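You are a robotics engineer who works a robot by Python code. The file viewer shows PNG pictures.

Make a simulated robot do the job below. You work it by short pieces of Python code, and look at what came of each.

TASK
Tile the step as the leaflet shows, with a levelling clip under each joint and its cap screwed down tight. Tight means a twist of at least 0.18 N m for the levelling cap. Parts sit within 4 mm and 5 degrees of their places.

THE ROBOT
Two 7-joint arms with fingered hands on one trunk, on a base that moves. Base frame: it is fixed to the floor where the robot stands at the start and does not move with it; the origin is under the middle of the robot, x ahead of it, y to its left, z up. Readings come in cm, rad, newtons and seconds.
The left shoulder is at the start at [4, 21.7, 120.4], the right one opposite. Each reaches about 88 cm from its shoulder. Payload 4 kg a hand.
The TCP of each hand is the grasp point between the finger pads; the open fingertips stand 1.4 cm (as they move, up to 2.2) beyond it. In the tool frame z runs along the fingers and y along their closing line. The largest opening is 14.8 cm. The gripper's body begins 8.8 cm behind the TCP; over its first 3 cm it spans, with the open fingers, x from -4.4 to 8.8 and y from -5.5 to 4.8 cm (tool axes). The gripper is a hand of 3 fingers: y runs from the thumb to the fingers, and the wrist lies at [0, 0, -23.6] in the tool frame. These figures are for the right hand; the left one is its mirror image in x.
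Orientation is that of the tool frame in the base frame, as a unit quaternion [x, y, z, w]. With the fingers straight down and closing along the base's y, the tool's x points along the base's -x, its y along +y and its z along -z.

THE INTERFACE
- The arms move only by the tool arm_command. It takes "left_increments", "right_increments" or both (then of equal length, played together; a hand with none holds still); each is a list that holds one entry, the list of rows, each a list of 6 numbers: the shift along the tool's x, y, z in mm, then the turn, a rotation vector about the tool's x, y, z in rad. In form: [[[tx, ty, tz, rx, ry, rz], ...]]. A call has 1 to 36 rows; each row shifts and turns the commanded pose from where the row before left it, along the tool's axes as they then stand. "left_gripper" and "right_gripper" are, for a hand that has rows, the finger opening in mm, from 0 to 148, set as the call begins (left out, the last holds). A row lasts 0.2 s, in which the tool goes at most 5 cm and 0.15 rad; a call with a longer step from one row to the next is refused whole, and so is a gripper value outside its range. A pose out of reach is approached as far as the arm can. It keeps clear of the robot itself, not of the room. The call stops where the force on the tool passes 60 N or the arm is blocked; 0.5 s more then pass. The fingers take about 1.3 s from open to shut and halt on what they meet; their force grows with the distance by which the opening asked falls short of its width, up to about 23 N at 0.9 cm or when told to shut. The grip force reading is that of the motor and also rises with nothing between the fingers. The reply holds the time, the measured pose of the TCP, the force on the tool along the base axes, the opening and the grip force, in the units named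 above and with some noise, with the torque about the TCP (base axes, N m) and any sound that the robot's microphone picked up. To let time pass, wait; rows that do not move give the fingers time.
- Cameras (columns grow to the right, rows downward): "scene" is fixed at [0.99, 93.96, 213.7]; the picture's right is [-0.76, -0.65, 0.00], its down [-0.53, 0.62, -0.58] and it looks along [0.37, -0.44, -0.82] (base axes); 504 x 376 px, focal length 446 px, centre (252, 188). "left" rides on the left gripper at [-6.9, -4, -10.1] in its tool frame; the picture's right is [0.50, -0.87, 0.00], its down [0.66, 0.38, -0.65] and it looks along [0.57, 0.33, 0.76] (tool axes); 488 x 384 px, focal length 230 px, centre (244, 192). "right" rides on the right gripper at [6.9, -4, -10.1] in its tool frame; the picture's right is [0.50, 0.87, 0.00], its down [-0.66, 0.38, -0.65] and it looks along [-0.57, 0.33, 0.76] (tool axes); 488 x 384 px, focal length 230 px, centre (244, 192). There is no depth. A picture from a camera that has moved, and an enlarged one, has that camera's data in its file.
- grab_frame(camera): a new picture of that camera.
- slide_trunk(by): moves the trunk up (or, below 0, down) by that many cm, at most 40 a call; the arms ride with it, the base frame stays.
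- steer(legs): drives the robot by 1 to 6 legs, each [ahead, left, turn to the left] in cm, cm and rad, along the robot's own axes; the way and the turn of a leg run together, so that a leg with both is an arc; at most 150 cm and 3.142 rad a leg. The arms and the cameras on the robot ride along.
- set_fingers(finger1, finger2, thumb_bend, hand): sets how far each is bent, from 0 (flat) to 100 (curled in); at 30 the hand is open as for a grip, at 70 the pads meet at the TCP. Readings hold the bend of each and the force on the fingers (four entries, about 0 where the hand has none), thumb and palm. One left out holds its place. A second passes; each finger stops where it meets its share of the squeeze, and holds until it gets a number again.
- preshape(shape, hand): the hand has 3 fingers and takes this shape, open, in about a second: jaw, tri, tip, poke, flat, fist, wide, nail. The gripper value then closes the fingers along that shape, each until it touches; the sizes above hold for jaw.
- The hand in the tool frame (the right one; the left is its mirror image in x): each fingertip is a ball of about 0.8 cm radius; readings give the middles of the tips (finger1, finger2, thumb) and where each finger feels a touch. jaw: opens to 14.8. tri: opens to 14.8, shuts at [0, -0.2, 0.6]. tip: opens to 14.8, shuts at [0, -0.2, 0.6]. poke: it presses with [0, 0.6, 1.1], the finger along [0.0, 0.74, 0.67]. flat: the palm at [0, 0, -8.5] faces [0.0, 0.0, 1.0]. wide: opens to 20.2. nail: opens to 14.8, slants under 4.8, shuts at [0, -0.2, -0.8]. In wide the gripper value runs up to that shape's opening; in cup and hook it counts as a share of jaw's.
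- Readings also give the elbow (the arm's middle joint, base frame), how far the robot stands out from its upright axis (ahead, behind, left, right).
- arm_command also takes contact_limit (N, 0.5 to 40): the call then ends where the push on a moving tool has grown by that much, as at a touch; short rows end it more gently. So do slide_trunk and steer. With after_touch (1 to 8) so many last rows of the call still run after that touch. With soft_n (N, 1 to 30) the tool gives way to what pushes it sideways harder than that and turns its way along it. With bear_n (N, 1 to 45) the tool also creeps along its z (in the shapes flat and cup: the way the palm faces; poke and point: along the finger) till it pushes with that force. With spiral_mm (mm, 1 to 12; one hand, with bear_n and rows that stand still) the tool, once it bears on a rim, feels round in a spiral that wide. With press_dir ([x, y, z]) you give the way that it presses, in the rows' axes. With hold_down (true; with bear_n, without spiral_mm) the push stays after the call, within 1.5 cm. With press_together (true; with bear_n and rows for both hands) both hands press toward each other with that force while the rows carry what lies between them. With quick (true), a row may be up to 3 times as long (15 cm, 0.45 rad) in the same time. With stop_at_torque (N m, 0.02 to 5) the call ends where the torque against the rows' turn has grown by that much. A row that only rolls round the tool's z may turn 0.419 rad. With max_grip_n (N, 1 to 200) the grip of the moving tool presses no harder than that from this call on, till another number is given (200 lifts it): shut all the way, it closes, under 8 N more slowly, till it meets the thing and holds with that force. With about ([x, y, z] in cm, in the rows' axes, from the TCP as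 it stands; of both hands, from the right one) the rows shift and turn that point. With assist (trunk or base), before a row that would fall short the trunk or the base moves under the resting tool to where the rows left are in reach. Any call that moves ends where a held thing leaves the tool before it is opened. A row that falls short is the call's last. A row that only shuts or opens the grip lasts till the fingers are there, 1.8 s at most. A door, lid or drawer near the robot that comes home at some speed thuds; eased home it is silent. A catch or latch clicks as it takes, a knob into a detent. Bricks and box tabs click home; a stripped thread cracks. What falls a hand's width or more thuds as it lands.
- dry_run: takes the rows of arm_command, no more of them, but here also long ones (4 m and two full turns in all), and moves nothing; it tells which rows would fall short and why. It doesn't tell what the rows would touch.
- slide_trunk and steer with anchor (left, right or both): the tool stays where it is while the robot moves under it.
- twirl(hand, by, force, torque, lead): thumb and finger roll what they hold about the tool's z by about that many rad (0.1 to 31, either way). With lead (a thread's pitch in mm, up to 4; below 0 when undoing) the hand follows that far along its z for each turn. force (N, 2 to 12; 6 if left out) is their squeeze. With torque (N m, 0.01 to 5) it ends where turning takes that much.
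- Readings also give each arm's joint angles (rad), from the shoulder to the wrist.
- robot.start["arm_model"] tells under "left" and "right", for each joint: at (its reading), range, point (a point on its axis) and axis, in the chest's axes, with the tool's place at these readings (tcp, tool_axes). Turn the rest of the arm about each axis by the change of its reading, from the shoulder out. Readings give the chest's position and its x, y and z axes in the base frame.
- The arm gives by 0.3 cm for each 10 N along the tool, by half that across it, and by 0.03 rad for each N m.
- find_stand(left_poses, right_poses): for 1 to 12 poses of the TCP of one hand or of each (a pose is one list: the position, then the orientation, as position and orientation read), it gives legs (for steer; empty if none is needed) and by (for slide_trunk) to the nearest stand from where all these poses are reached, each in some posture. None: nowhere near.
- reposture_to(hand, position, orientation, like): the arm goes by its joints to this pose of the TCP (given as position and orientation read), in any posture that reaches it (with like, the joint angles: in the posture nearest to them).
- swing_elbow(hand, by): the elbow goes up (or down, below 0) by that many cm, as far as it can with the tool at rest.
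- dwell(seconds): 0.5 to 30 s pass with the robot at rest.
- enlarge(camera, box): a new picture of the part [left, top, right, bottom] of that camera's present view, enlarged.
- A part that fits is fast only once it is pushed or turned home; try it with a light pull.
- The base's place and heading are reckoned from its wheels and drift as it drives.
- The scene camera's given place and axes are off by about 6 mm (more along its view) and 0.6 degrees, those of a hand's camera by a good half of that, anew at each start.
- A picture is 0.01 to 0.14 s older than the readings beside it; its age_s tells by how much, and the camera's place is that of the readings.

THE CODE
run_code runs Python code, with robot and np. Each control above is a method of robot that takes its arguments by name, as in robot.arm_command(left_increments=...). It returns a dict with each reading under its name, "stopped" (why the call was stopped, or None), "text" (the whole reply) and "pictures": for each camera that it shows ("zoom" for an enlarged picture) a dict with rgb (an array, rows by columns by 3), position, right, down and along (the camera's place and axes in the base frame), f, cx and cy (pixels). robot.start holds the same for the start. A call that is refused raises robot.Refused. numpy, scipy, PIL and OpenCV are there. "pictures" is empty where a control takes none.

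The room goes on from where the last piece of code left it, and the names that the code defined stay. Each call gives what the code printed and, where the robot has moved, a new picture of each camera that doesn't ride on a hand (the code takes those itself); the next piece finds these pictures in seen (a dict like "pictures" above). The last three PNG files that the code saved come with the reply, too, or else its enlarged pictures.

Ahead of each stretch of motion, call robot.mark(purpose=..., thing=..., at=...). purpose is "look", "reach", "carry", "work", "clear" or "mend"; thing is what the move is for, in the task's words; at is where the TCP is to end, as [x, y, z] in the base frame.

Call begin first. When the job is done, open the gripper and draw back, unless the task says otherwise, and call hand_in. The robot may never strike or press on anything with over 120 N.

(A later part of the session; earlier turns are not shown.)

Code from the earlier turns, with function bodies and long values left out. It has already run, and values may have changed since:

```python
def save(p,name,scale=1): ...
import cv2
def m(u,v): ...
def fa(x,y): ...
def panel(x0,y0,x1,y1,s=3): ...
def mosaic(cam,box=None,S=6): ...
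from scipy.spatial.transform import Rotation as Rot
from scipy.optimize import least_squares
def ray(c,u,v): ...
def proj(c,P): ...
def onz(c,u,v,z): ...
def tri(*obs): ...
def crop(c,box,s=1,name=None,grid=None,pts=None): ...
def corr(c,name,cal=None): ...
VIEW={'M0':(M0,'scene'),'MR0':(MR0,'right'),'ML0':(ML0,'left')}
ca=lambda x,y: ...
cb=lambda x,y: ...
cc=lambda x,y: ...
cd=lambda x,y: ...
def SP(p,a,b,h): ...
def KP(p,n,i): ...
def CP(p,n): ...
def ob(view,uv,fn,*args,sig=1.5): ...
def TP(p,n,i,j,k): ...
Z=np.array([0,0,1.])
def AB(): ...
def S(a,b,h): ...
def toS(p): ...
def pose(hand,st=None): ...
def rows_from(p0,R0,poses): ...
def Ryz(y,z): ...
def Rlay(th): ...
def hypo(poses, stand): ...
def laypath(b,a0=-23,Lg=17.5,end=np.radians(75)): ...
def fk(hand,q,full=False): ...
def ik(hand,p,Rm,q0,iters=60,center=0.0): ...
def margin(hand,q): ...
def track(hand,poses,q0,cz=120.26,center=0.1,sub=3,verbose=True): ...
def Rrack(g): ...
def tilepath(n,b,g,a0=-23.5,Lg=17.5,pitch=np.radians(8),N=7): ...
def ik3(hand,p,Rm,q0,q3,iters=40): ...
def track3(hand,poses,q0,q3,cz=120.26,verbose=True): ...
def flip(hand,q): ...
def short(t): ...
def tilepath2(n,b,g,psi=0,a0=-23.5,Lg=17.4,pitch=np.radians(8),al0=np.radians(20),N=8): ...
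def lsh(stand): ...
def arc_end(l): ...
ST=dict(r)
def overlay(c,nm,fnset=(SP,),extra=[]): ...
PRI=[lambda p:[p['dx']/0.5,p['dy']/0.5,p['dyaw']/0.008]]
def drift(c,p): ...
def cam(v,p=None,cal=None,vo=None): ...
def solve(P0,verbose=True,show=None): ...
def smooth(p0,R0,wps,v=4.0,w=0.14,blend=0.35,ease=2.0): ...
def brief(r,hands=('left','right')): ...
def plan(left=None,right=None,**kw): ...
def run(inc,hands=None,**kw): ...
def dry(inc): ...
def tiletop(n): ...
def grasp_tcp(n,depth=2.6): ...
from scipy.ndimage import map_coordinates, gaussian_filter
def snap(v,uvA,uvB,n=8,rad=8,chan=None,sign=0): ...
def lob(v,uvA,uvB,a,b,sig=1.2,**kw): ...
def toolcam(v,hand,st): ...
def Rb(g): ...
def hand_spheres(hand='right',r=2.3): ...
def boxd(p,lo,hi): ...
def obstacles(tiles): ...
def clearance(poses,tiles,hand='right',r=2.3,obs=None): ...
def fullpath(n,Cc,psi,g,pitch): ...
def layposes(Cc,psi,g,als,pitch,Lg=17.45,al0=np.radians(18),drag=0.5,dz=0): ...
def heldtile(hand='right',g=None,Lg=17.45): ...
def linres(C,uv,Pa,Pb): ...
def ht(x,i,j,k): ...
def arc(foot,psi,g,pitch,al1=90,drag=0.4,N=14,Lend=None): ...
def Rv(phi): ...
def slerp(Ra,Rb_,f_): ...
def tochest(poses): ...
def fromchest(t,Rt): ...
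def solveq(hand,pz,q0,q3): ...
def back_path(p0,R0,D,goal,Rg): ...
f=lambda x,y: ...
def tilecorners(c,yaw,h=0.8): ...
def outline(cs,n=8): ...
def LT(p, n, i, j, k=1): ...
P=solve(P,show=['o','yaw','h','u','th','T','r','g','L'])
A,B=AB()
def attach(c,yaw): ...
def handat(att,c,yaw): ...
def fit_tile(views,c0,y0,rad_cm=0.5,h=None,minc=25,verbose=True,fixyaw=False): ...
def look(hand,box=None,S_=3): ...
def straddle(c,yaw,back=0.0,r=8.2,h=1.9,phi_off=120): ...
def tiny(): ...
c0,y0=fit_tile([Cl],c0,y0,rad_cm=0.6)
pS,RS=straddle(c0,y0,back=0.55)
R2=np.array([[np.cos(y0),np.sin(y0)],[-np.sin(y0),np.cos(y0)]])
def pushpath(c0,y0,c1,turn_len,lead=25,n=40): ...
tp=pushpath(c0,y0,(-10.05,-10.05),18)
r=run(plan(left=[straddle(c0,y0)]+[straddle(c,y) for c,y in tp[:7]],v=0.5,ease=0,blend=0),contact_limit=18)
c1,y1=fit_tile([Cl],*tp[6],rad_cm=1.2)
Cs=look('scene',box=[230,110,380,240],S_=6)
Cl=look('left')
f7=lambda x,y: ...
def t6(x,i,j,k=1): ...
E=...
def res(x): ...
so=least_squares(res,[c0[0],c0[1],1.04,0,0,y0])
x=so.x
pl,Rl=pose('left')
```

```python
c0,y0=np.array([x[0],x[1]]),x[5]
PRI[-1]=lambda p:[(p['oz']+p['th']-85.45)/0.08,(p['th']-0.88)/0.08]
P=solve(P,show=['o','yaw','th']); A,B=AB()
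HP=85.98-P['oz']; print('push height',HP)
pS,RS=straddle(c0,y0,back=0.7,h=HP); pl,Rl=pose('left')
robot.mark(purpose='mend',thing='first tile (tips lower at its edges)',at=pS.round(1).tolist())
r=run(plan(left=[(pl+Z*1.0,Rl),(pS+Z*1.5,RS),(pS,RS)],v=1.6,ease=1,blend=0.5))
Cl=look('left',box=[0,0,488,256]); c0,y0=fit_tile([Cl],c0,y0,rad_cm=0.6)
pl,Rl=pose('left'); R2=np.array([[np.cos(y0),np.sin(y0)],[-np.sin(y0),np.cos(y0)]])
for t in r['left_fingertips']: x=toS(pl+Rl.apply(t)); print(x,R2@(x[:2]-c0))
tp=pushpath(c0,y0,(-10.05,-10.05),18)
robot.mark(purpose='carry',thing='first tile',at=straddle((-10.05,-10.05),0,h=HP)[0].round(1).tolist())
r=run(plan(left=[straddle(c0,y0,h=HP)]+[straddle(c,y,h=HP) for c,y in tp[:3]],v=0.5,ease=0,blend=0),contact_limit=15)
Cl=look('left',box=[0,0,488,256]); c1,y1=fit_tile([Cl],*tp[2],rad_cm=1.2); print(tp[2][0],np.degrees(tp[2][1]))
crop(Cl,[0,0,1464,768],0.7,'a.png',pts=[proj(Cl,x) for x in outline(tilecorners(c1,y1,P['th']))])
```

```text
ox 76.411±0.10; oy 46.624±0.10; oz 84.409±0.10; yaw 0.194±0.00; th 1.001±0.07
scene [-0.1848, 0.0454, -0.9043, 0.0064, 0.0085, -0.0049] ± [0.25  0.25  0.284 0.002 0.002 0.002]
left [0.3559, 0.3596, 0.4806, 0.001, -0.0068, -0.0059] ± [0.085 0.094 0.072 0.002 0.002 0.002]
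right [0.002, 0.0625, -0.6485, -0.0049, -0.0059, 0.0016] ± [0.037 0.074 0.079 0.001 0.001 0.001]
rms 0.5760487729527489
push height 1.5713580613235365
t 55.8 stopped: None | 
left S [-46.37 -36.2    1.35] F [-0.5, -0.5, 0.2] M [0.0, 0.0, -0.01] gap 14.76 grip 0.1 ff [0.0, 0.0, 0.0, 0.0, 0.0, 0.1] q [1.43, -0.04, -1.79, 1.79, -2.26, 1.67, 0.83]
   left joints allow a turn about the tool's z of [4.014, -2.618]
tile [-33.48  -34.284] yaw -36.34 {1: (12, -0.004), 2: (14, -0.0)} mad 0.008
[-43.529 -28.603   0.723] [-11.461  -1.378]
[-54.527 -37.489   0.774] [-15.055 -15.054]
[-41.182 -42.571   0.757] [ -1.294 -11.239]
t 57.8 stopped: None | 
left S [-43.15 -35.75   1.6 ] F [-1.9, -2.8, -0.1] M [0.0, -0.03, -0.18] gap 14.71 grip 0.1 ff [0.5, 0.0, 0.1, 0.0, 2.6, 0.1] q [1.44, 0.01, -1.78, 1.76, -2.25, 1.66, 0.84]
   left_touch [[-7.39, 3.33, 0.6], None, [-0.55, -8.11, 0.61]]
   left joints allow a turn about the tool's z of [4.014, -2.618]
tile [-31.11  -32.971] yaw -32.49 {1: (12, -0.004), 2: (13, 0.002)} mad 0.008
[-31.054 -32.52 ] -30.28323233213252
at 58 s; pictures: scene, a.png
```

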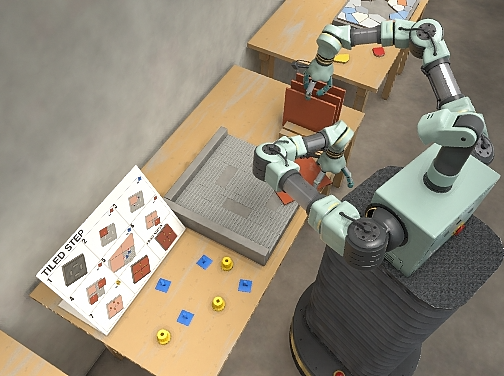

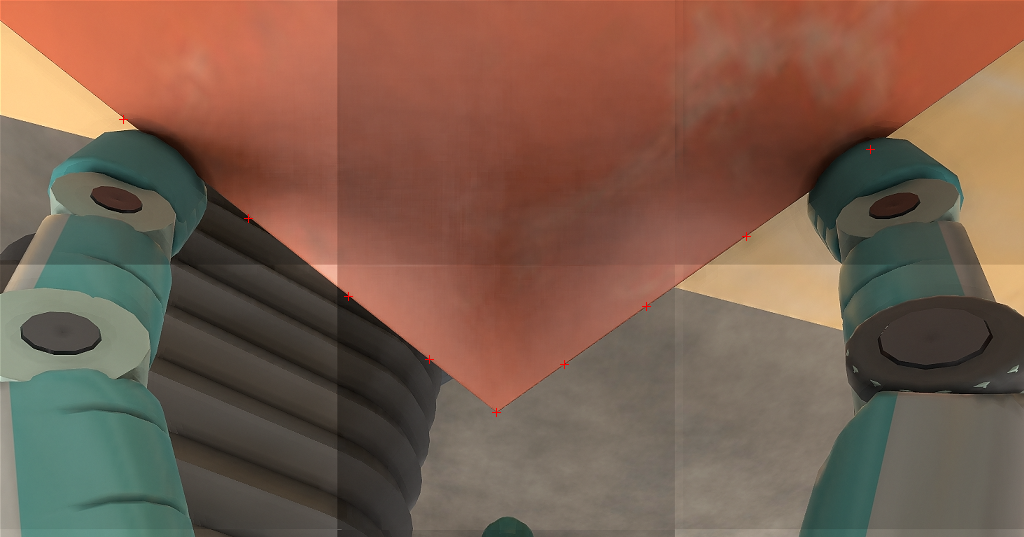

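```python
att=attach(c1,y1)
def at_h(pz,h): p=pz[0].copy(); p[2]=P['oz']+h; return (p,Rv(np.degrees(np.arctan2(pz[1].apply([0,1,0])@B,pz[1].apply([0,1,0])@A))))
tp=pushpath(c1,y1,(-11.8,-11.8),16,lead=20)
inc=plan(left=[at_h(handat(att,c,y+np.radians(1.0)*min(1,i/8)),HP) for i,(c,y) in enumerate(tp)],v=1.4,w=0.06,ease=2,blend=0); print(len(inc['left_increments'][0]))
r=run(inc)
Cl=look('left',box=[0,0,488,256]); c1,y1=fit_tile([Cl],*tp[-1],rad_cm=1.2)
crop(Cl,[0,0,1464,768],0.9,'a.png',pts=[proj(Cl,x) for x in outline(tilecorners(c1,y1,P['th']))+[SP(P,a,b,0) for a,b in [('g4','g1'),('g4','g2'),('g1','g4'),('g2','g4'),('g5','g3'),('g6','g3'),('g5','g4'),('g6','g4'),('g3','g5'),('g4','g5')]]])
```

```text
23
t 63.1 stopped: None | 
left S [-20.36 -20.74   1.56] F [-1.2, -4.0, 2.1] M [0.0, -0.15, -0.02] gap 14.77 grip 0.0 ff [3.0, 0.0, 0.0, 0.0, 3.5, 0.0] q [1.43, 0.48, -1.7, 1.5, -2.17, 1.63, 0.7]
   left_touch [[-7.33, 3.48, 0.74], None, [-0.62, -8.09, 0.73]]
   left joints allow a turn about the tool's z of [3.84, -2.618]
tile [-11.859 -11.958] yaw 0.10 {1: (12, -0.001), 2: (13, 0.0)} mad 0.003
at 63 s; pictures: scene, a.png
```

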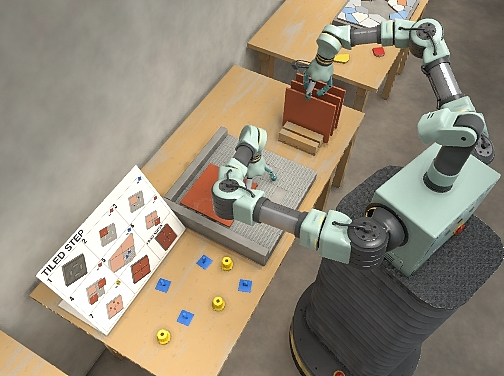

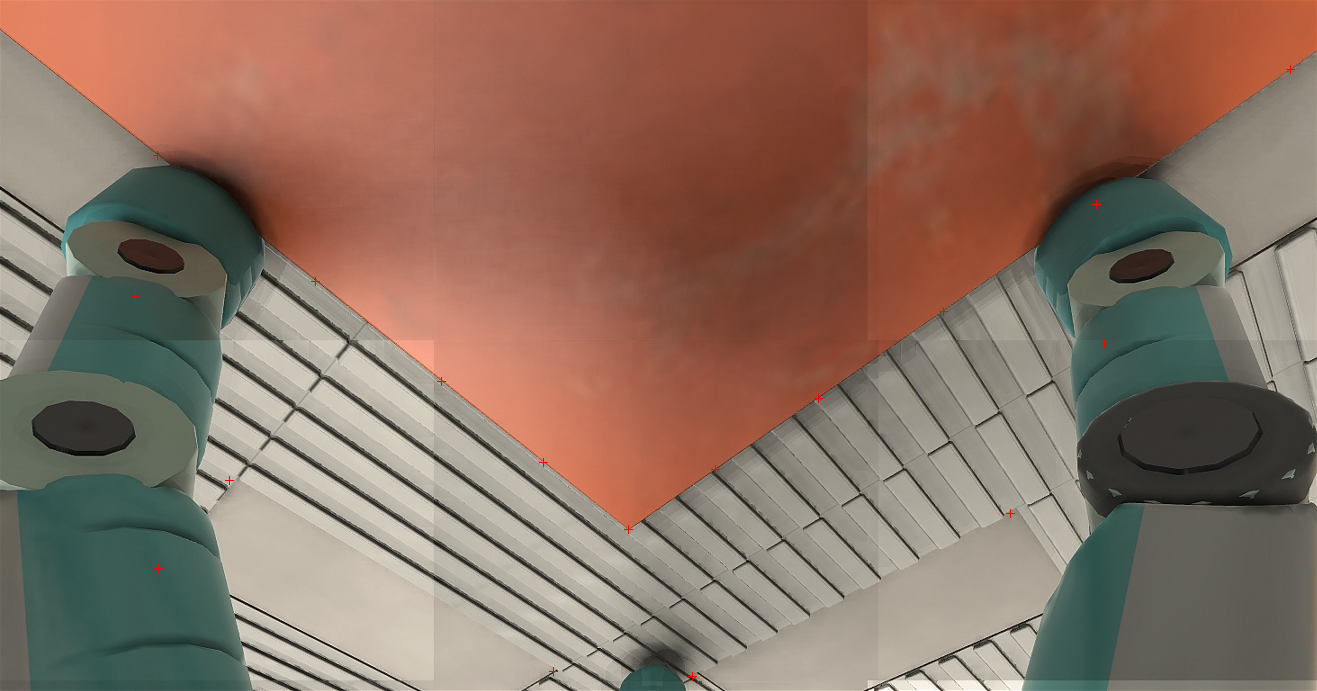

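```python
att=attach(c1,y1)
r=run(plan(left=[at_h(handat(att,(-9.55,-9.55),0),HP)],v=0.25,ease=0),contact_limit=8)
Cl=look('left',box=[0,0,488,256],S_=4); c1,y1=fit_tile([Cl],(-10.05,-10.05),0,rad_cm=0.8)
VIEW['ML4']=(Cl['raw'],'left')
crop(Cl,[0,0,1952,1024],0.8,'a.png',pts=[proj(Cl,x) for x in outline(tilecorners(c1,y1,P['th']))+[SP(P,a,b,0) for a,b in [('g4','g1'),('g4','g2'),('g1','g4'),('g2','g4'),('g5','g3'),('g6','g3'),('g5','g4'),('g6','g4'),('g3','g5'),('g4','g5')]]])
save(robot.enlarge(camera='scene',box=[160,130,290,240])['pictures']['zoom'],'b.png',2)
```

```text
t 66.7 stopped: stopped in row 14 (left hand): the force on the tool changed by as much as was asked; the commanded pose now lies on the row's line, as far along as the tool got | 
left S [-18.64 -18.76   1.69] F [-2.8, -5.8, 0.9] M [-0.06, -0.02, -0.1] gap 14.71 grip 0.1 ff [3.5, 0.1, 0.0, 0.0, 4.7, 0.0] q [1.44, 0.51, -1.71, 1.46, -2.15, 1.62, 0.63]
   left_touch [[-7.26, 3.47, 0.83], None, [-0.43, -8.16, 0.73]]
   left joints allow a turn about the tool's z of [3.665, -2.793]
   stopped in row 14 (left hand) the force on the tool changed by as much as was asked; the commanded pose now lies on the row's line, as far along as the tool got
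tile [-10.256 -10.097] yaw 0.09 {1: (12, -0.001), 2: (13, 0.002)} mad 0.008
at 67 s; pictures: scene, a.png, b.png
```

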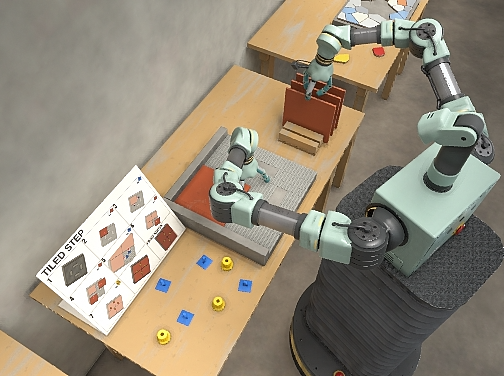

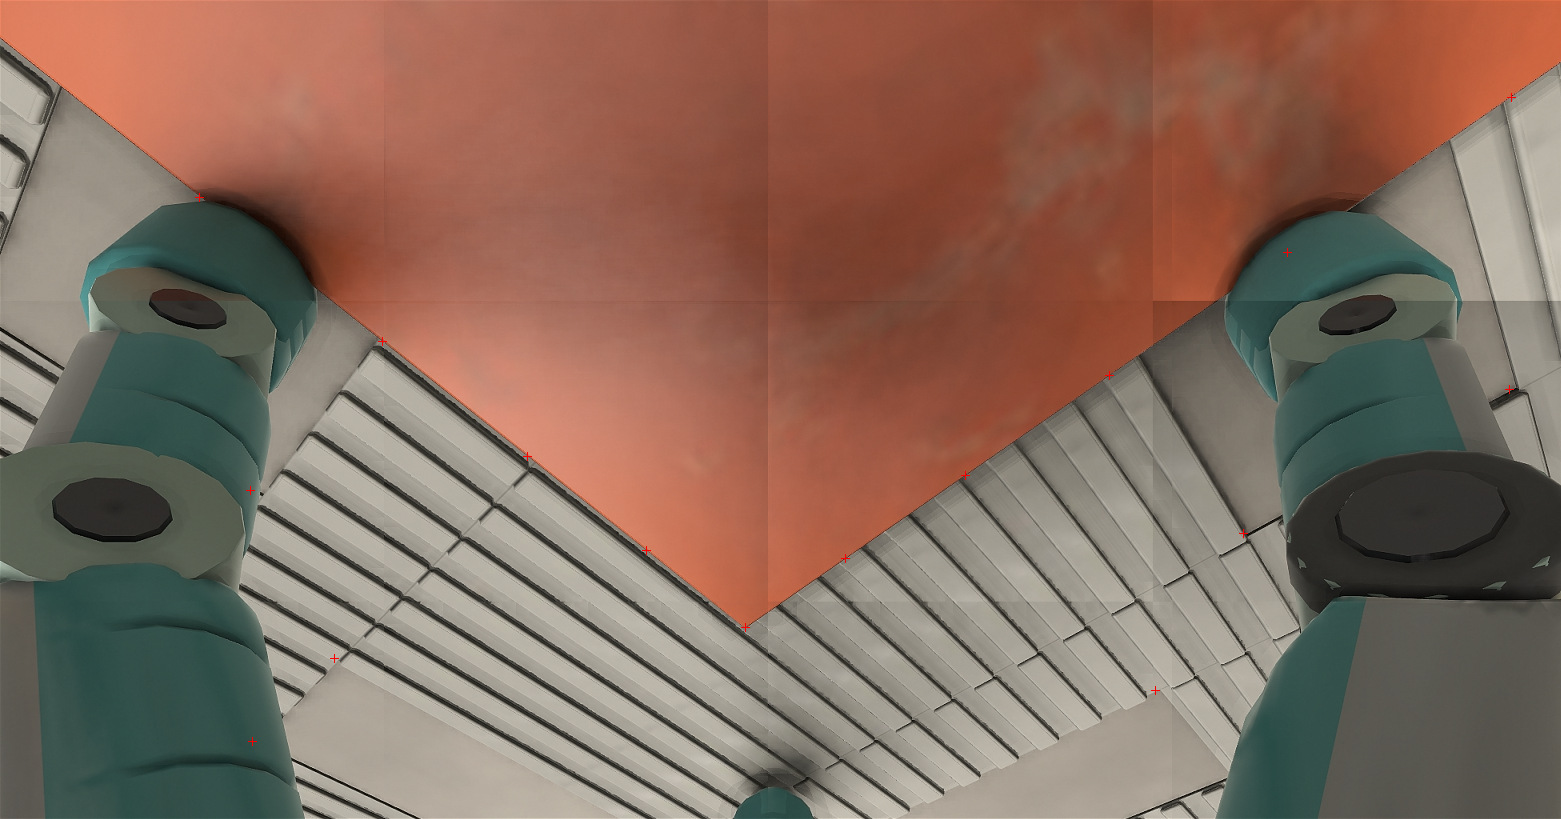

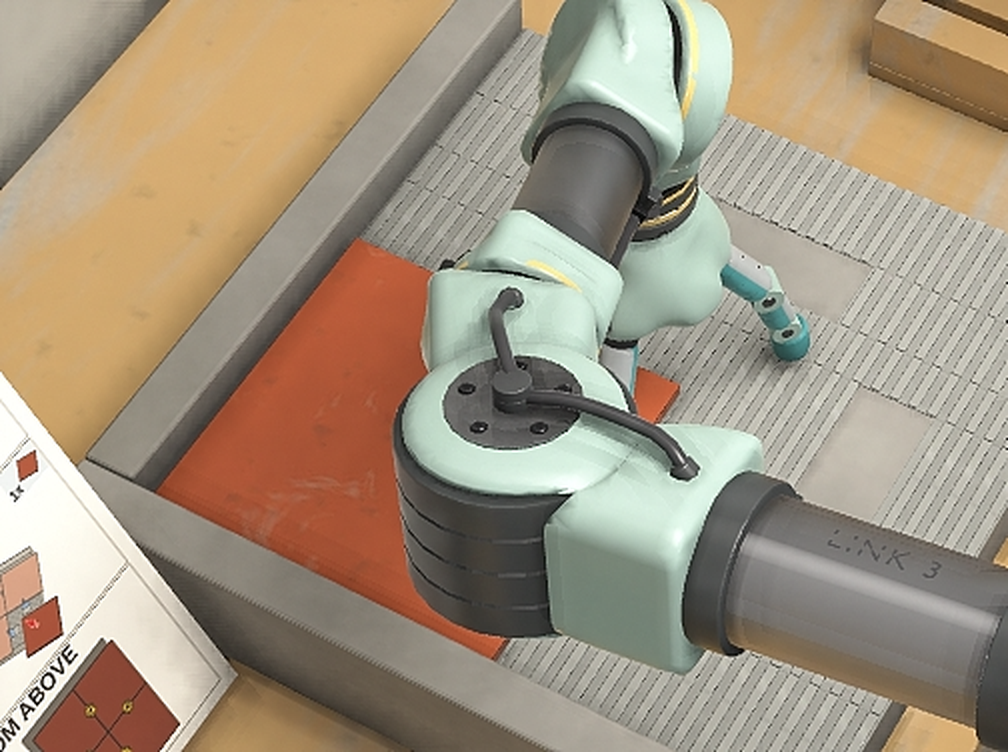

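```python
Cs=look('scene',box=[170,150,235,215],S_=6); crop(Cs,[0,0,390,390],2.5,'a.png')
for n in range(1,5): print(n,toS([P[f'k{n}x'],P[f'k{n}y'],P['oz']-P['hb']]),np.degrees(P[f'k{n}a']-P['yaw']))
```

```text
1 [-36.054  11.877  -4.389] 20.48016777606828
2 [-20.26   11.167  -4.389] -7.596970338292837
3 [-13.129  24.505  -4.389] 10.254489915688945
4 [-25.19   29.887  -4.389] 7.382129068735283
at 67 s; pictures: a.png
```

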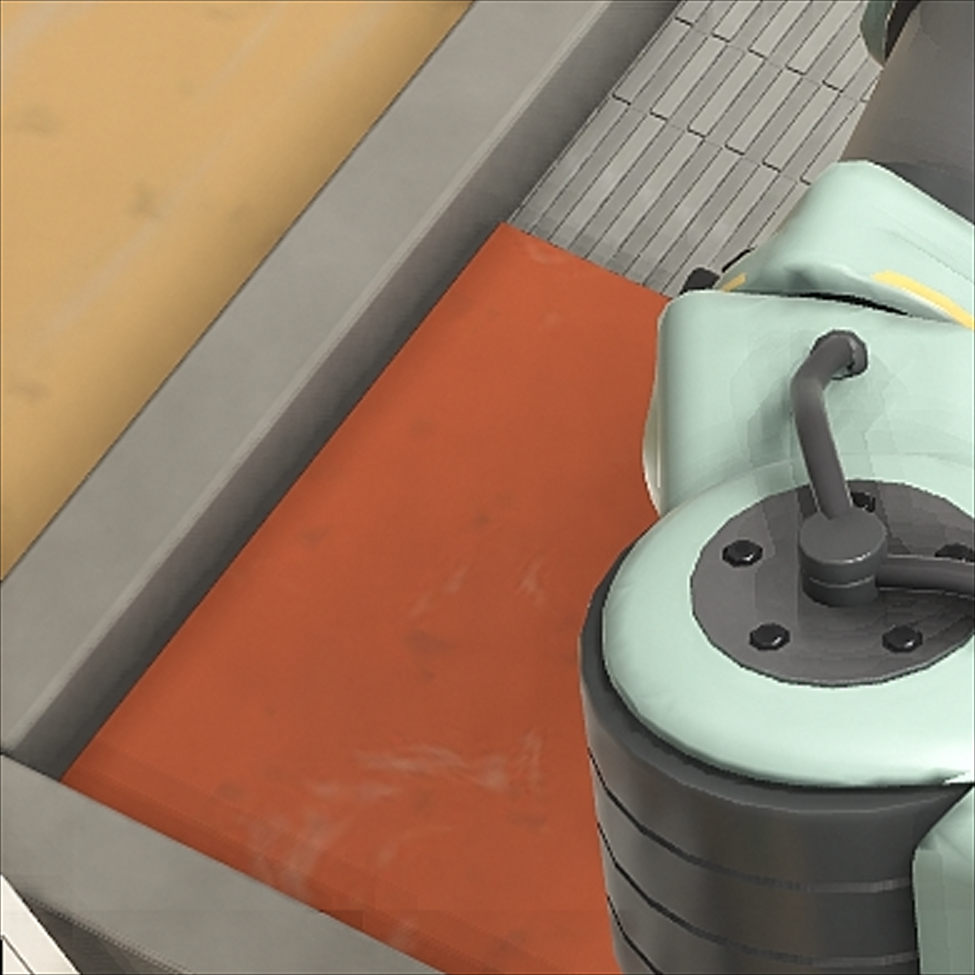

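```python
pl,Rl=pose('left')
r=run(plan(left=[(pl+A*0.5-B*0.05-Z*0.05,Rl)],v=0.15,ease=0),contact_limit=7)
Cl=look('left',box=[0,0,488,256],S_=4); c1,y1=fit_tile([Cl],(-10.05,-10.05),0,rad_cm=0.8)
VIEW['ML4']=(Cl['raw'],'left')
crop(Cl,[0,0,1952,1024],0.8,'a.png',pts=[proj(Cl,x) for x in outline(tilecorners(c1,y1,P['th']))+[SP(P,a,b,0) for a,b in [('g4','g1'),('g4','g2'),('g1','g4'),('g2','g4'),('g5','g3'),('g6','g3'),('g5','g4'),('g6','g4'),('g3','g5'),('g4','g5')]]])
```

```text
t 68.2 stopped: None | 
left S [-18.2  -19.08   1.54] F [-4.3, -5.2, 2.5] M [0.08, -0.05, -0.12] gap 14.71 grip 0.1 ff [4.1, 0.1, 0.1, 0.0, 5.0, 0.0] q [1.44, 0.51, -1.71, 1.45, -2.15, 1.61, 0.62]
   left_touch [[-7.31, 3.6, 0.7], None, [-0.64, -7.94, 0.71]]
   left joints allow a turn about the tool's z of [3.665, -2.793]
tile [ -9.933 -10.032] yaw -0.04 {1: (12, -0.003), 2: (14, 0.001)} mad 0.007
at 68 s; pictures: scene, a.png
```

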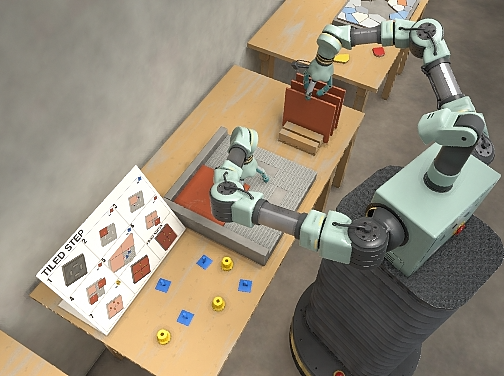

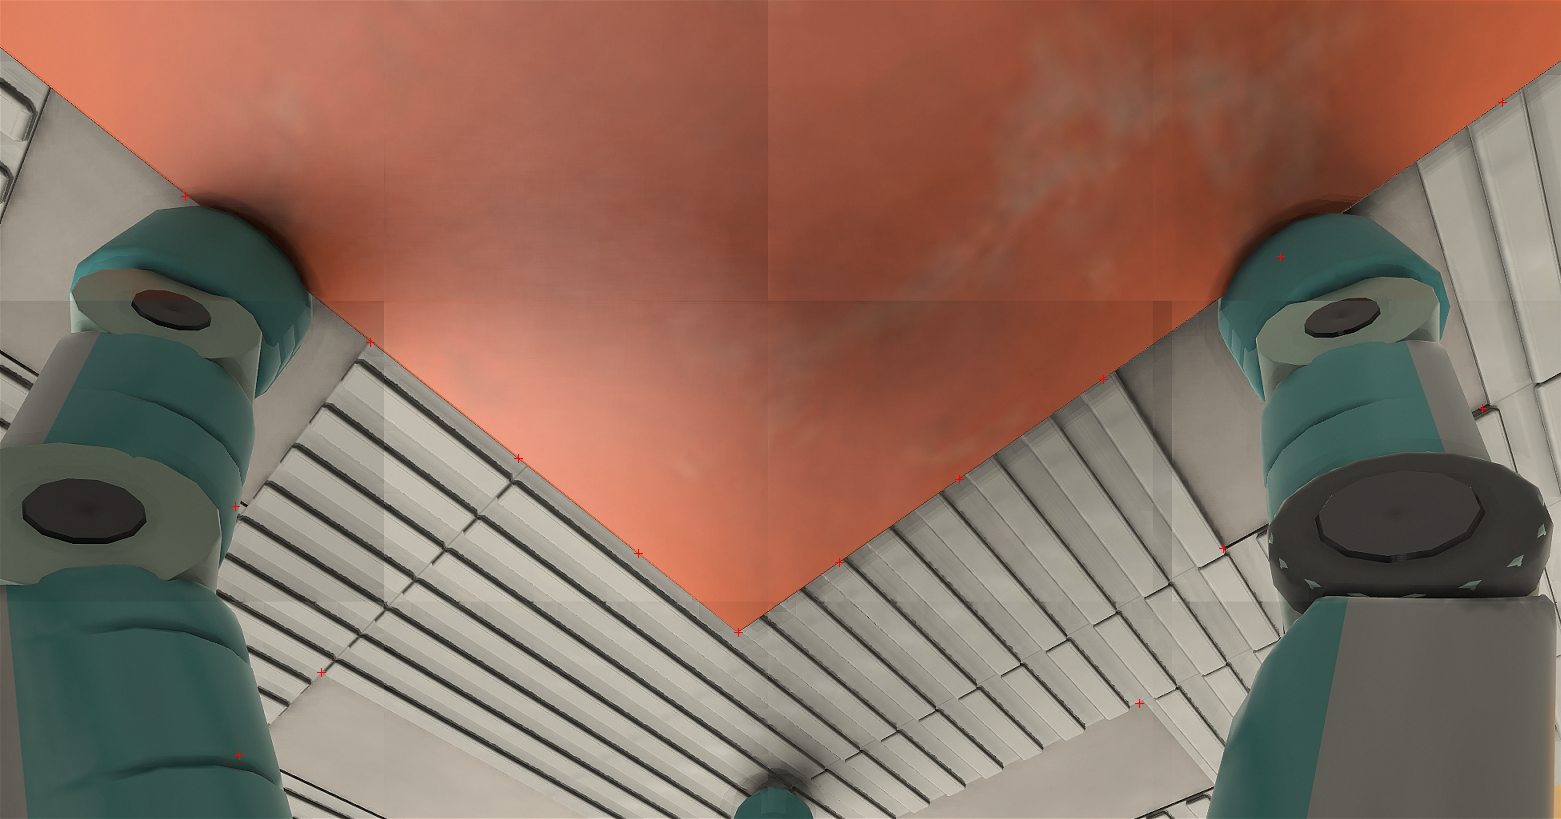

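```python
f8=lambda x,y:(x/0.8,y/0.8)
P.update(u1a=-9.95,u1b=-10.03,u1r=0.)
for uv,g_ in [((1223,548),('g2','g4',0)),((1487,406),('g1','g4',0)),((1142,703),('g3','g5',0)),((325,675),('g5','g3',0))]: ob('ML4',f8(*uv),SP,*g_,sig=4)
lob('ML4',f8(330,308),f8(734,629),(LT,(1,-1,1)),(LT,(1,-1,-1)),n=5,rad=5,sig=2); lob('ML4',f8(3,50),f8(180,192),(LT,(1,-1,1)),(LT,(1,-1,-1)),n=2,rad=5,sig=2)
lob('ML4',f8(742,629),f8(1210,304),(LT,(1,-1,-1)),(LT,(1,1,-1)),n=5,rad=5,sig=2); lob('ML4',f8(1370,195),f8(1558,63),(LT,(1,-1,-1)),(LT,(1,1,-1)),n=2,rad=5,sig=2)
def Kpos(n,h=0): return np.array([P[f'k{n}x'],P[f'k{n}y'],P['oz']-P['hb']+h])
pl,Rl=pose('left'); lookp=Kpos(4,7.5); Rk=Rv(127.4)
robot.mark(purpose='reach',thing='first levelling clip',at=Kpos(4,3.1).round(1).tolist())
inc=plan(left=[(pl-(A+B)*0.6+Z*0.8,Rl),(pl-(A+B)*0.8+Z*6.5,Rl),(S(-22,0,9),slerp(Rl,Rk,0.5)),(lookp+Z*4.5-B*5,Rk),(lookp,Rk)],v=4.3,ease=2,blend=0.5); dry(inc)
r=run(inc)
Cl=look('left',box=[60,0,430,240],S_=4); VIEW['ML5']=(Cl['raw'],'left')
crop(Cl,[0,0,1480,960],1,'a.png',pts=overlay(Cl['raw'],'left'))
```

```text
16 rows: every row is in reach
t 72.6 stopped: None | 
left S [-25.27  30.13   2.94] F [0.8, 1.2, 0.0] M [0.02, -0.01, -0.02] gap 14.61 grip 0.0 ff [0.1, 0.1, 0.0, 0.0, 0.0, 0.0] q [1.58, 1.62, -1.9, 1.67, -2.03, 1.48, -0.93]
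   left joints allow a turn about the tool's z of [2.094, -3.84]
at 73 s; pictures: scene, a.png
```

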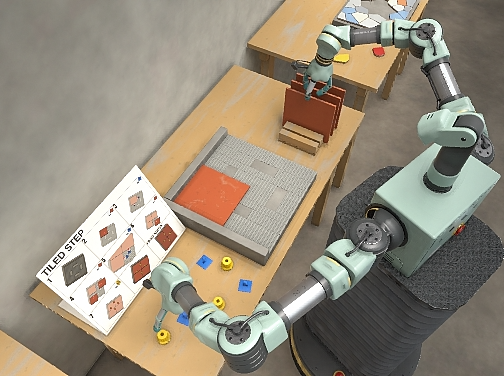

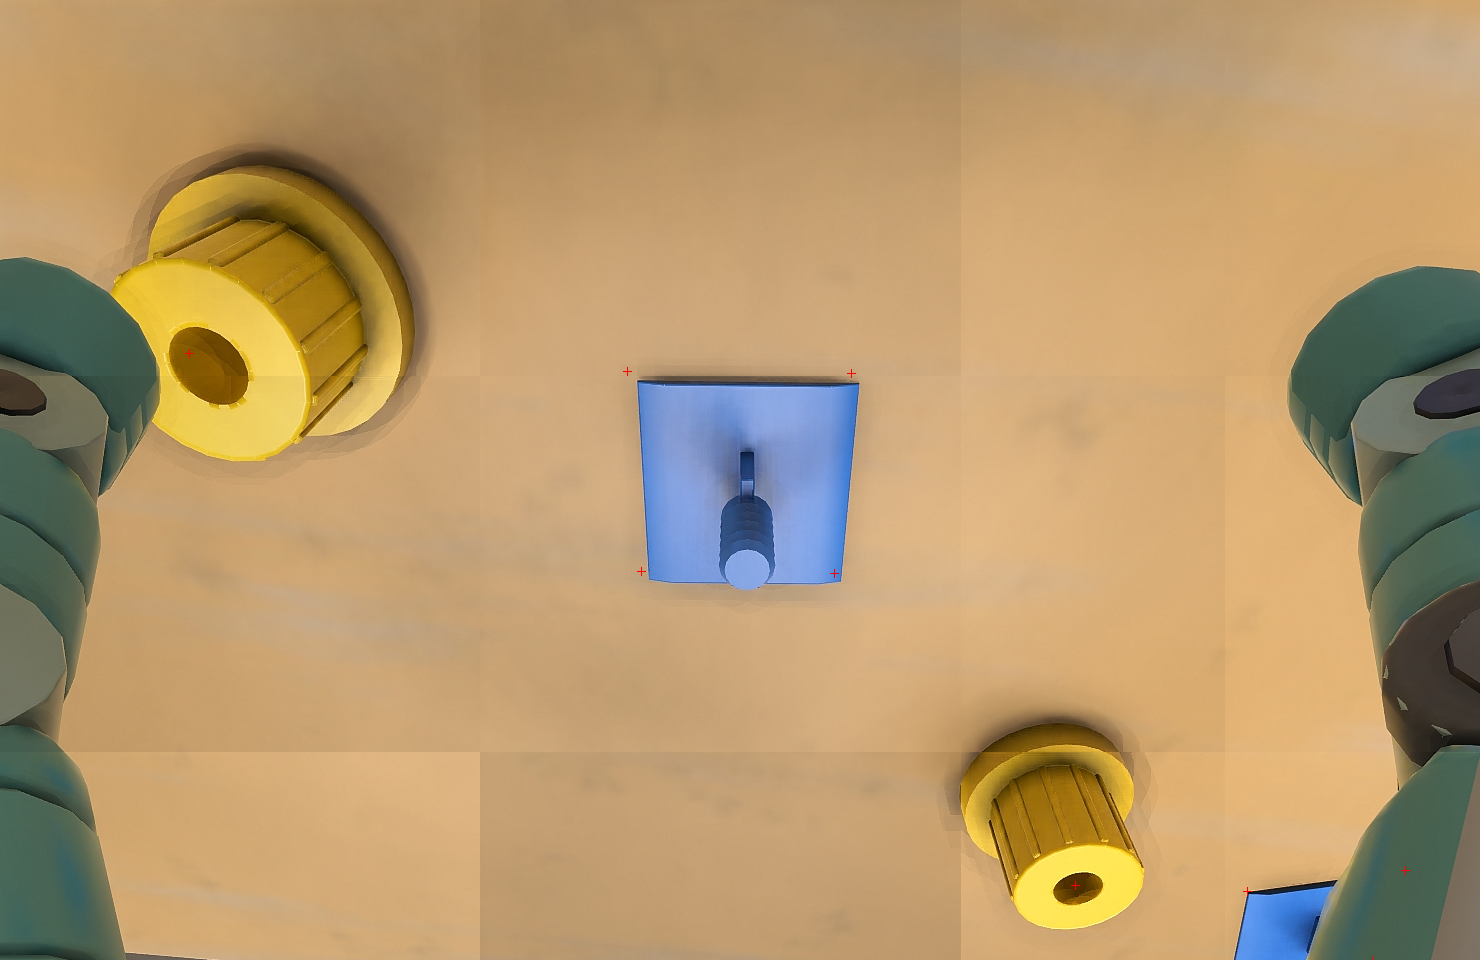

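```python
def KS(p,n): return np.array([p[f'k{n}x'],p[f'k{n}y'],p['oz']-p['hb']+p['ks']])
P.setdefault('ks',3.3)
def near_ob(v,uv,fn,cands,sig):
    best=min(cands,key=lambda a:np.linalg.norm(proj(cam(v),fn(P,*a))-uv)); ob(v,uv,fn,*best,sig=sig)
for uv in [(638,381),(859,383),(841,581),(649,579)]: near_ob('ML5',uv,KP,[(4,k) for k in range(4)],1.2)
near_ob('ML5',(1248,892),KP,[(1,k) for k in range(4)],2)
ob('ML5',(747,569),KS,4,sig=1); ob('ML5',(208,366),CP,3,sig=1.5); ob('ML5',(1078,888),CP,2,sig=1.2)
for n,uv in {1:(887,431),2:(554,146),4:(497,567)}.items(): ob('ML1',uv,KS,n,sig=1)
ob('ML2',(523/0.9,586/0.9),KS,1,sig=1)
for n,uv in {1:(1255,440),2:(712,125),3:(156,435),4:(452,870)}.items(): ob('M0',cd(*uv),KS,n,sig=0.8)
Cs=look('scene',box=[165,120,325,270],S_=6); VIEW['Z2']=(Cs['raw'],'scene')
P=solve(P,show=['o','yaw','th','k','c','h','u1']); A,B=AB()
print(fit_tile([Cs],(-10,-10),0))
crop(Cl,[600,350,900,620],3,'a.png')
```

```text
ox 76.352±0.06; oy 46.595±0.06; oz 84.380±0.09; yaw 0.196±0.00; hw 3.028±0.06; hb 4.381±0.04; k1x 38.719±0.05; k1y 51.211±0.05; k1a 0.553±0.00; k2x 54.325±0.05; k2y 53.583±0.05; k2a 0.064±0.00; k3x 58.705±0.06; k3y 68.020±0.06; k3a 0.375±0.01; k4x 45.849±0.06; k4y 70.937±0.06; k4a 0.324±0.00; kw 3.974±0.01; c1x 47.956±0.05; c1y 49.646±0.05; c2x 40.929±0.06; c2y 61.433±0.06; c3x 46.439±0.07; c3y 79.337±0.07; ch 3.457±0.03; th 1.030±0.05; u1a -9.920±0.07; u1b -9.971±0.06; u1r -0.002±0.00; ks 3.286±0.03
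scene [-0.0555, 0.2301, -0.5936, 0.0074, 0.0079, -0.0056] ± [0.219 0.235 0.15  0.001 0.001 0.001]
left [0.2749, 0.3288, 0.481, 0.0011, -0.0038, -0.0052] ± [0.055 0.074 0.066 0.002 0.001 0.001]
right [-0.0059, 0.0122, -0.5847, -0.0051, -0.0054, 0.0007] ± [0.034 0.07  0.073 0.001 0.001 0.001]
rms 0.5763861112741226
tile [-10.04   -9.952] yaw -0.12 {1: (23, -0.009), 2: (24, -0.001), 3: (23, -0.007)} mad 0.009
(array([-10.04 ,  -9.952]), np.float64(-0.0021335541317626908))
at 73 s; pictures: a.png
```

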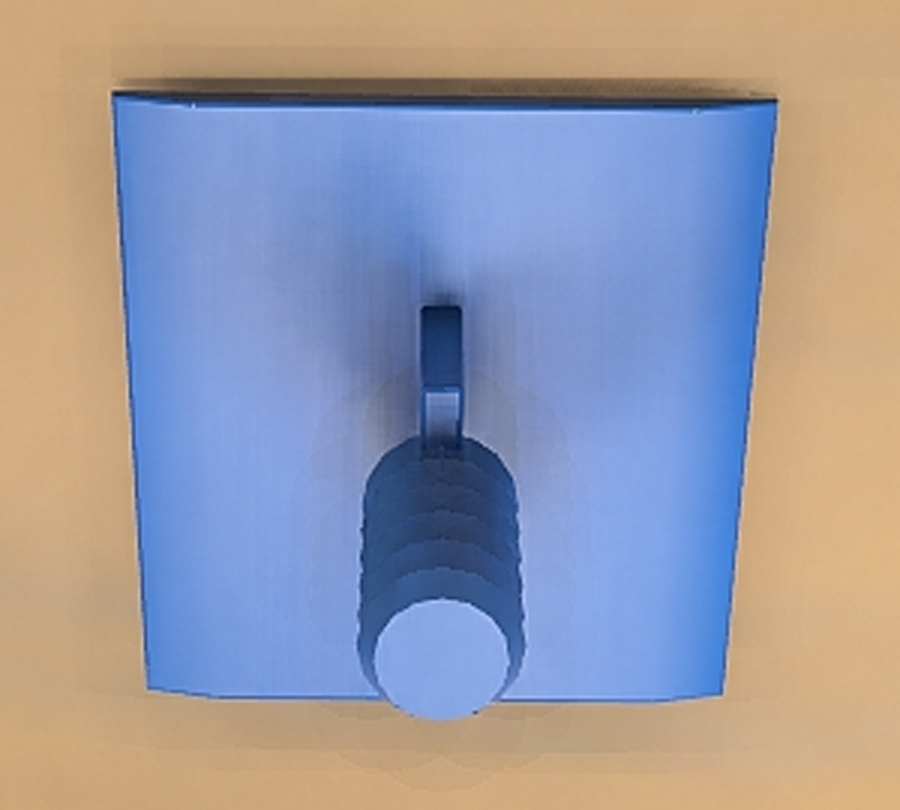

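```python
Ck=cam('ML5'); kp=(onz(Ck,747,569,80+P['ks'])); print(toS(kp),toS(KS(P,4)))
g=KS(P,4).copy(); g[2]=80+3.0
Rk=Rv(120+np.degrees(P['k4a']-P['yaw']))
r=run(plan(left=[(g,Rk)],v=0.9,ease=1),left_gripper=22); print(pose('left')[0]-g,r['left_fingertips'])
r=run({'left_increments':[[[0.]*6]*2]},left_gripper=0,max_grip_n=9); print(r['left_fingertips'])
Cl=look('left',box=[150,60,340,230],S_=6); crop(Cl,[0,0,1140,1020],0.8,'a.png')
```

```text
[-25.193  29.809  -1.094] [-25.185  29.81   -1.095]
t 74.4 stopped: None | 
left S [-25.2   29.84  -1.24] F [-0.6, 0.2, -0.1] M [-0.03, 0.01, -0.03] gap 4.7 grip 0.0 ff [0.0, 0.1, 0.1, 0.0, 0.1, 0.0] q [1.49, 1.57, -1.96, 1.64, -1.97, 1.29, -0.85]
   left joints allow a turn about the tool's z of [2.094, -3.84]
[-0.019  0.023  0.14 ] [[-2.46, 1.41, 0.55], [2.27, 1.33, 0.63], [0.01, -3.75, 0.61]]
t 76.3 stopped: None | 
left S [-25.2   29.84  -1.23] F [0.1, -0.2, 0.4] M [0.01, 0.03, 0.01] gap 0.65 grip 6.6 ff [6.2, 6.3, 0.1, 0.1, 7.3, 0.1] q [1.49, 1.57, -1.96, 1.64, -1.97, 1.29, -0.85]
   left_mean force [-0.08, -0.19, 0.35]
   left_touch [[-0.25, -0.05, 0.66], [0.17, -0.16, 0.6], [-0.22, -0.92, 0.68]]
   right_mean force [0.12, 0.24, -0.02]
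   left joints allow a turn about the tool's z of [2.094, -3.84]
[[-0.62, 0.4, 0.62], [0.39, 0.32, 0.54], [0.06, -1.54, 0.51]]
at 76 s; pictures: scene, a.png
```

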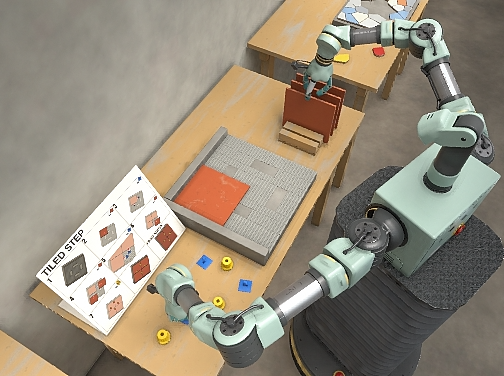

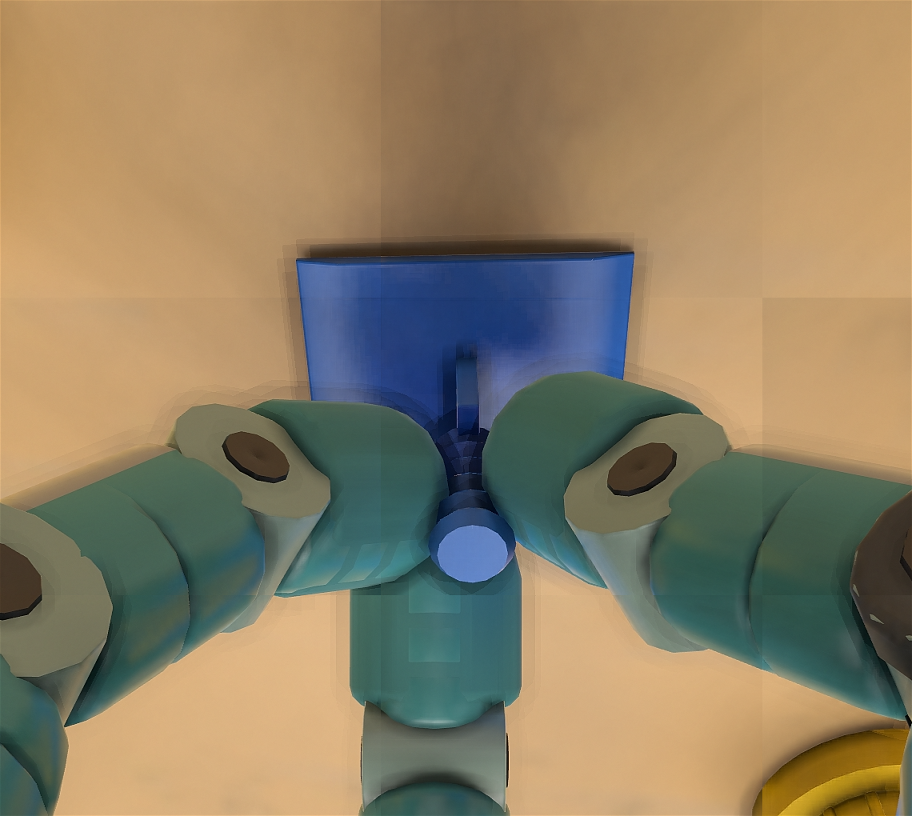

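```python
def sample(im,uv): return np.stack([map_coordinates(im[...,j],[uv[...,1]-0.5,uv[...,0]-0.5],order=1) for j in range(3)],-1)
def fit_clip(C,p0,R0,rad=0.6,flat=False,top=True,verbose=True,sig_tilt=0.15):
    im=C['rgb'].astype(np.float32); H,W=im.shape[:2]; hw=1.99
    blue=lambda c:(c[...,2]-np.maximum(c[...,0],c[...,1]*0.9))/(c[...,2]+15)
    x=np.zeros(6)
    def X(x,l): return p0+x[:3]+(R0*Rot.from_rotvec(x[3:])).apply(l)
    for rc in (rad,rad/2,0.1):
        obs=[]
        for k in range(4):
            n=np.array([np.cos(k*np.pi/2),np.sin(k*np.pi/2),0]); e=np.array([-n[1],n[0],0])
            seen_=(C['position']-X(x,n*hw))@(X(x,n)-X(x,n*0))>0
            for t in np.arange(-1.75,1.8,0.25):
                hz=0.0 if seen_ else (0.03 if k%2 else (0.2 if abs(t)<1.5 else 0.1))
                ds=np.linspace(-rc-0.08,rc+0.08,61); L=n*(hw+ds[:,None])+e*t+Z*hz
                uv=proj(C,X(x,L))
                if uv.min()<2 or uv[:,0].max()>W-2 or uv[:,1].max()>H-2: continue
                pr=sample(im,uv); b=blue(pr); teal=(pr[:,1]>pr[:,0]*1.12)&(pr[:,1]>pr[:,2]*0.9)
                redd=(pr[:,0]>1.45*pr[:,1])
                if b[:4].min()<0.15 or b[-4:].max()>0.06 or teal[-10:].any() or redd[-6:].any(): continue
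                i=np.where(b>0.12)[0].max(); obs.append((uv[i]*0.5+uv[i+1]*0.5,k,hz))
        tc=None
        if top:
            c=proj(C,X(x,Z*P['ks'])); rp=0.4*C['f']/np.linalg.norm(X(x,Z*P['ks'])-C['position']); w=int(rp*(1.6+rc/0.4))
            l,t_=max(0,int(c[0])-w),max(0,int(c[1])-w); sub=im[t_:t_+2*w,l:l+2*w]
            if sub.size:
                bl=(blue(sub)>0.1); br=sub[...,1]*bl; best=None
                for thr in np.linspace(0.55,0.92,8)*br.max():
                    nl,lab,st_,cen=cv2.connectedComponentsWithStats(cv2.morphologyEx((br>thr).astype(np.uint8),cv2.MORPH_OPEN,np.ones((3,3))))
                    for j in range(1,nl):
                        ar=st_[j,4]; fill=ar/(np.pi/4*st_[j,2]*st_[j,3]); ex=np.pi*rp*rp*0.78
                        sc=abs(np.log(ar/ex))+3*abs(fill-1)+abs(np.log(st_[j,2]/st_[j,3]/1.2))*0.5
                        if best is None or sc<best[0]: best=(sc,cen[j]+[l+0.5,t_+0.5])
                if best and best[0]<0.55: tc=best[1]
        def res(x):
            r=[]
            for uv,k,hz in obs:
                n=np.array([np.cos(k*np.pi/2),np.sin(k*np.pi/2),0]); e=np.array([-n[1],n[0],0])
                r.append(linres(C,uv[None],X(x,n*hw-e+Z*hz),X(x,n*hw+e+Z*hz))[0])
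            if tc is not None: r+=list(3*(proj(C,X(x,Z*P['ks']))-tc))
            r+=list(x[:2]*0.3)+[x[2]*(300 if flat else 5),x[3]*(3000 if flat else 1/sig_tilt),x[4]*(3000 if flat else 1/sig_tilt),x[5]]
            return np.array(r)
        so=least_squares(res,x,loss='soft_l1',f_scale=1.5); x=so.x
    p,R=p0+x[:3],R0*Rot.from_rotvec(x[3:])
    if verbose:
        ks=[o[1] for o in obs]; ex=R.apply([1,0,0]); ez=R.apply([0,0,1])
        print('clip',toS(p).round(3),'yaw %.2f'%np.degrees(np.arctan2(ex@B,ex@A)),'tilt a,b',np.degrees([ez@A,ez@B]).round(1),[ks.count(k) for k in range(4)],'top',tc,'mad %.2f'%np.median(np.abs(so.fun[:len(obs)])))
    return p,R
def clip_pts(p,R): return [p+R.apply(l) for l in [(2,2,0),(2,-2,0),(-2,2,0),(-2,-2,0),(0,0,P['ks']),(0.8,0,1.15),(0.8,0,0.2)]]
def Rs(deg): return Rot.from_euler('z',P['yaw']+np.radians(deg))
pk,Rkk=fit_clip(Cl,Kpos(4),Rs(7.4),rad=0.7)
pl,Rl=pose('left'); hold=(Rl.inv().apply(pk-pl),Rl.inv()*Rkk); print(hold[0])
crop(Cl,[0,0,1140,1020],0.6,'a.png',pts=[proj(Cl,x) for x in clip_pts(pk,Rkk)])
```

```text
clip [-24.71   29.484  -4.11 ] yaw 8.29 tilt a,b [ 1.9 -0.8] [15, 7, 0, 6] top [590.994 692.513] mad 0.19
[-0.168 -0.58   2.88 ]
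at 76 s; pictures: a.png
```

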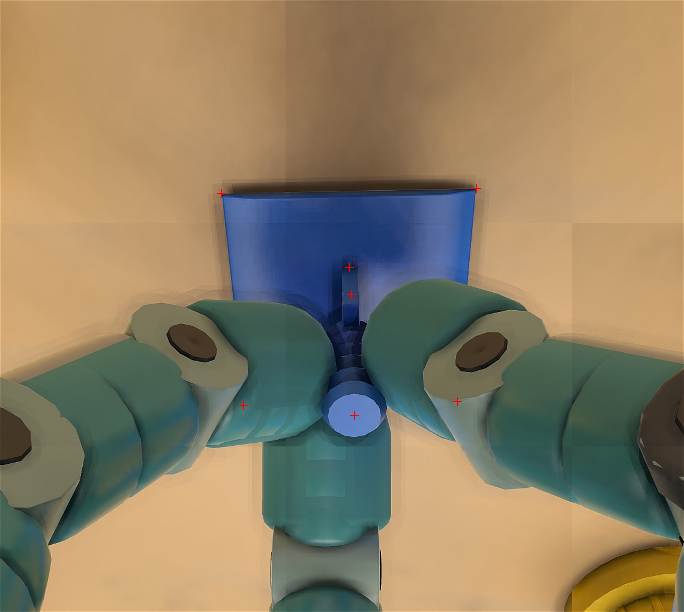

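```python
def hand_for(pc,Rc,hold):
    R=Rc*hold[1].inv(); return (pc-R.apply(hold[0]),R)
def held(hold,hand='left'):
    p,R=pose(hand); return p+R.apply(hold[0]),R*hold[1]
ga=(P['g1']+P['g2'])/2; print(ga)
pl,Rl=pose('left'); tgt=hand_for(S(ga,-22.7,1.0),Rs(0),hold)
robot.mark(purpose='carry',thing='first levelling clip',at=hand_for(S(ga,-20.15,-0.1),Rs(0),hold)[0].round(1).tolist())
inc=plan(left=[(pl+Z*8.5-B*1,Rl),(S(-19,4,10),slerp(Rl,tgt[1],0.5)),(tgt[0]+Z*4.5+B*2,tgt[1]),tgt],v=4.3,ease=2,blend=0.5); dry(inc)
r=run(inc)
Cl=look('left',box=[90,0,400,230],S_=5); VIEW['ML6']=(Cl['raw'],'left')
pk,Rkk=fit_clip(Cl,*held(hold),rad=0.3); pl,Rl=pose('left'); print(Rl.inv().apply(pk-pl),hold[0])
crop(Cl,[0,0,1550,1150],0.9,'a.png',pts=[proj(Cl,x) for x in clip_pts(pk,Rkk)+[SP(P,a,b,0) for a in('g1','g2') for b in('g4',-24,-23,-22,-21)]+outline(tilecorners(np.array([P['u1a'],P['u1b']]),P['u1r'],P['th']))])
```

```text
-10.106710768629485
17 rows: every row is in reach
t 81.1 stopped: None | 
left S [-10.55 -22.37   3.66] F [-0.4, 0.1, -0.5] M [-0.01, 0.01, -0.02] gap 0.64 grip 5.9 ff [5.8, 4.2, 0.0, 0.0, 7.5, 0.0] q [1.48, 0.32, -1.74, 0.99, -2.02, 1.57, -0.5]
   left_touch [[-0.4, -0.06, 0.56], [0.13, -0.18, 0.64], [-0.06, -0.93, 0.56]]
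   left joints allow a turn about the tool's z of [2.443, -3.84]
clip [-10.025 -22.874   0.928] yaw 0.47 tilt a,b [0.4 1.1] [15, 7, 0, 6] top [795.403 869.04 ] mad 0.25
[-0.164 -0.603  2.756] [-0.168 -0.58   2.88 ]
at 81 s; pictures: scene, a.png
```

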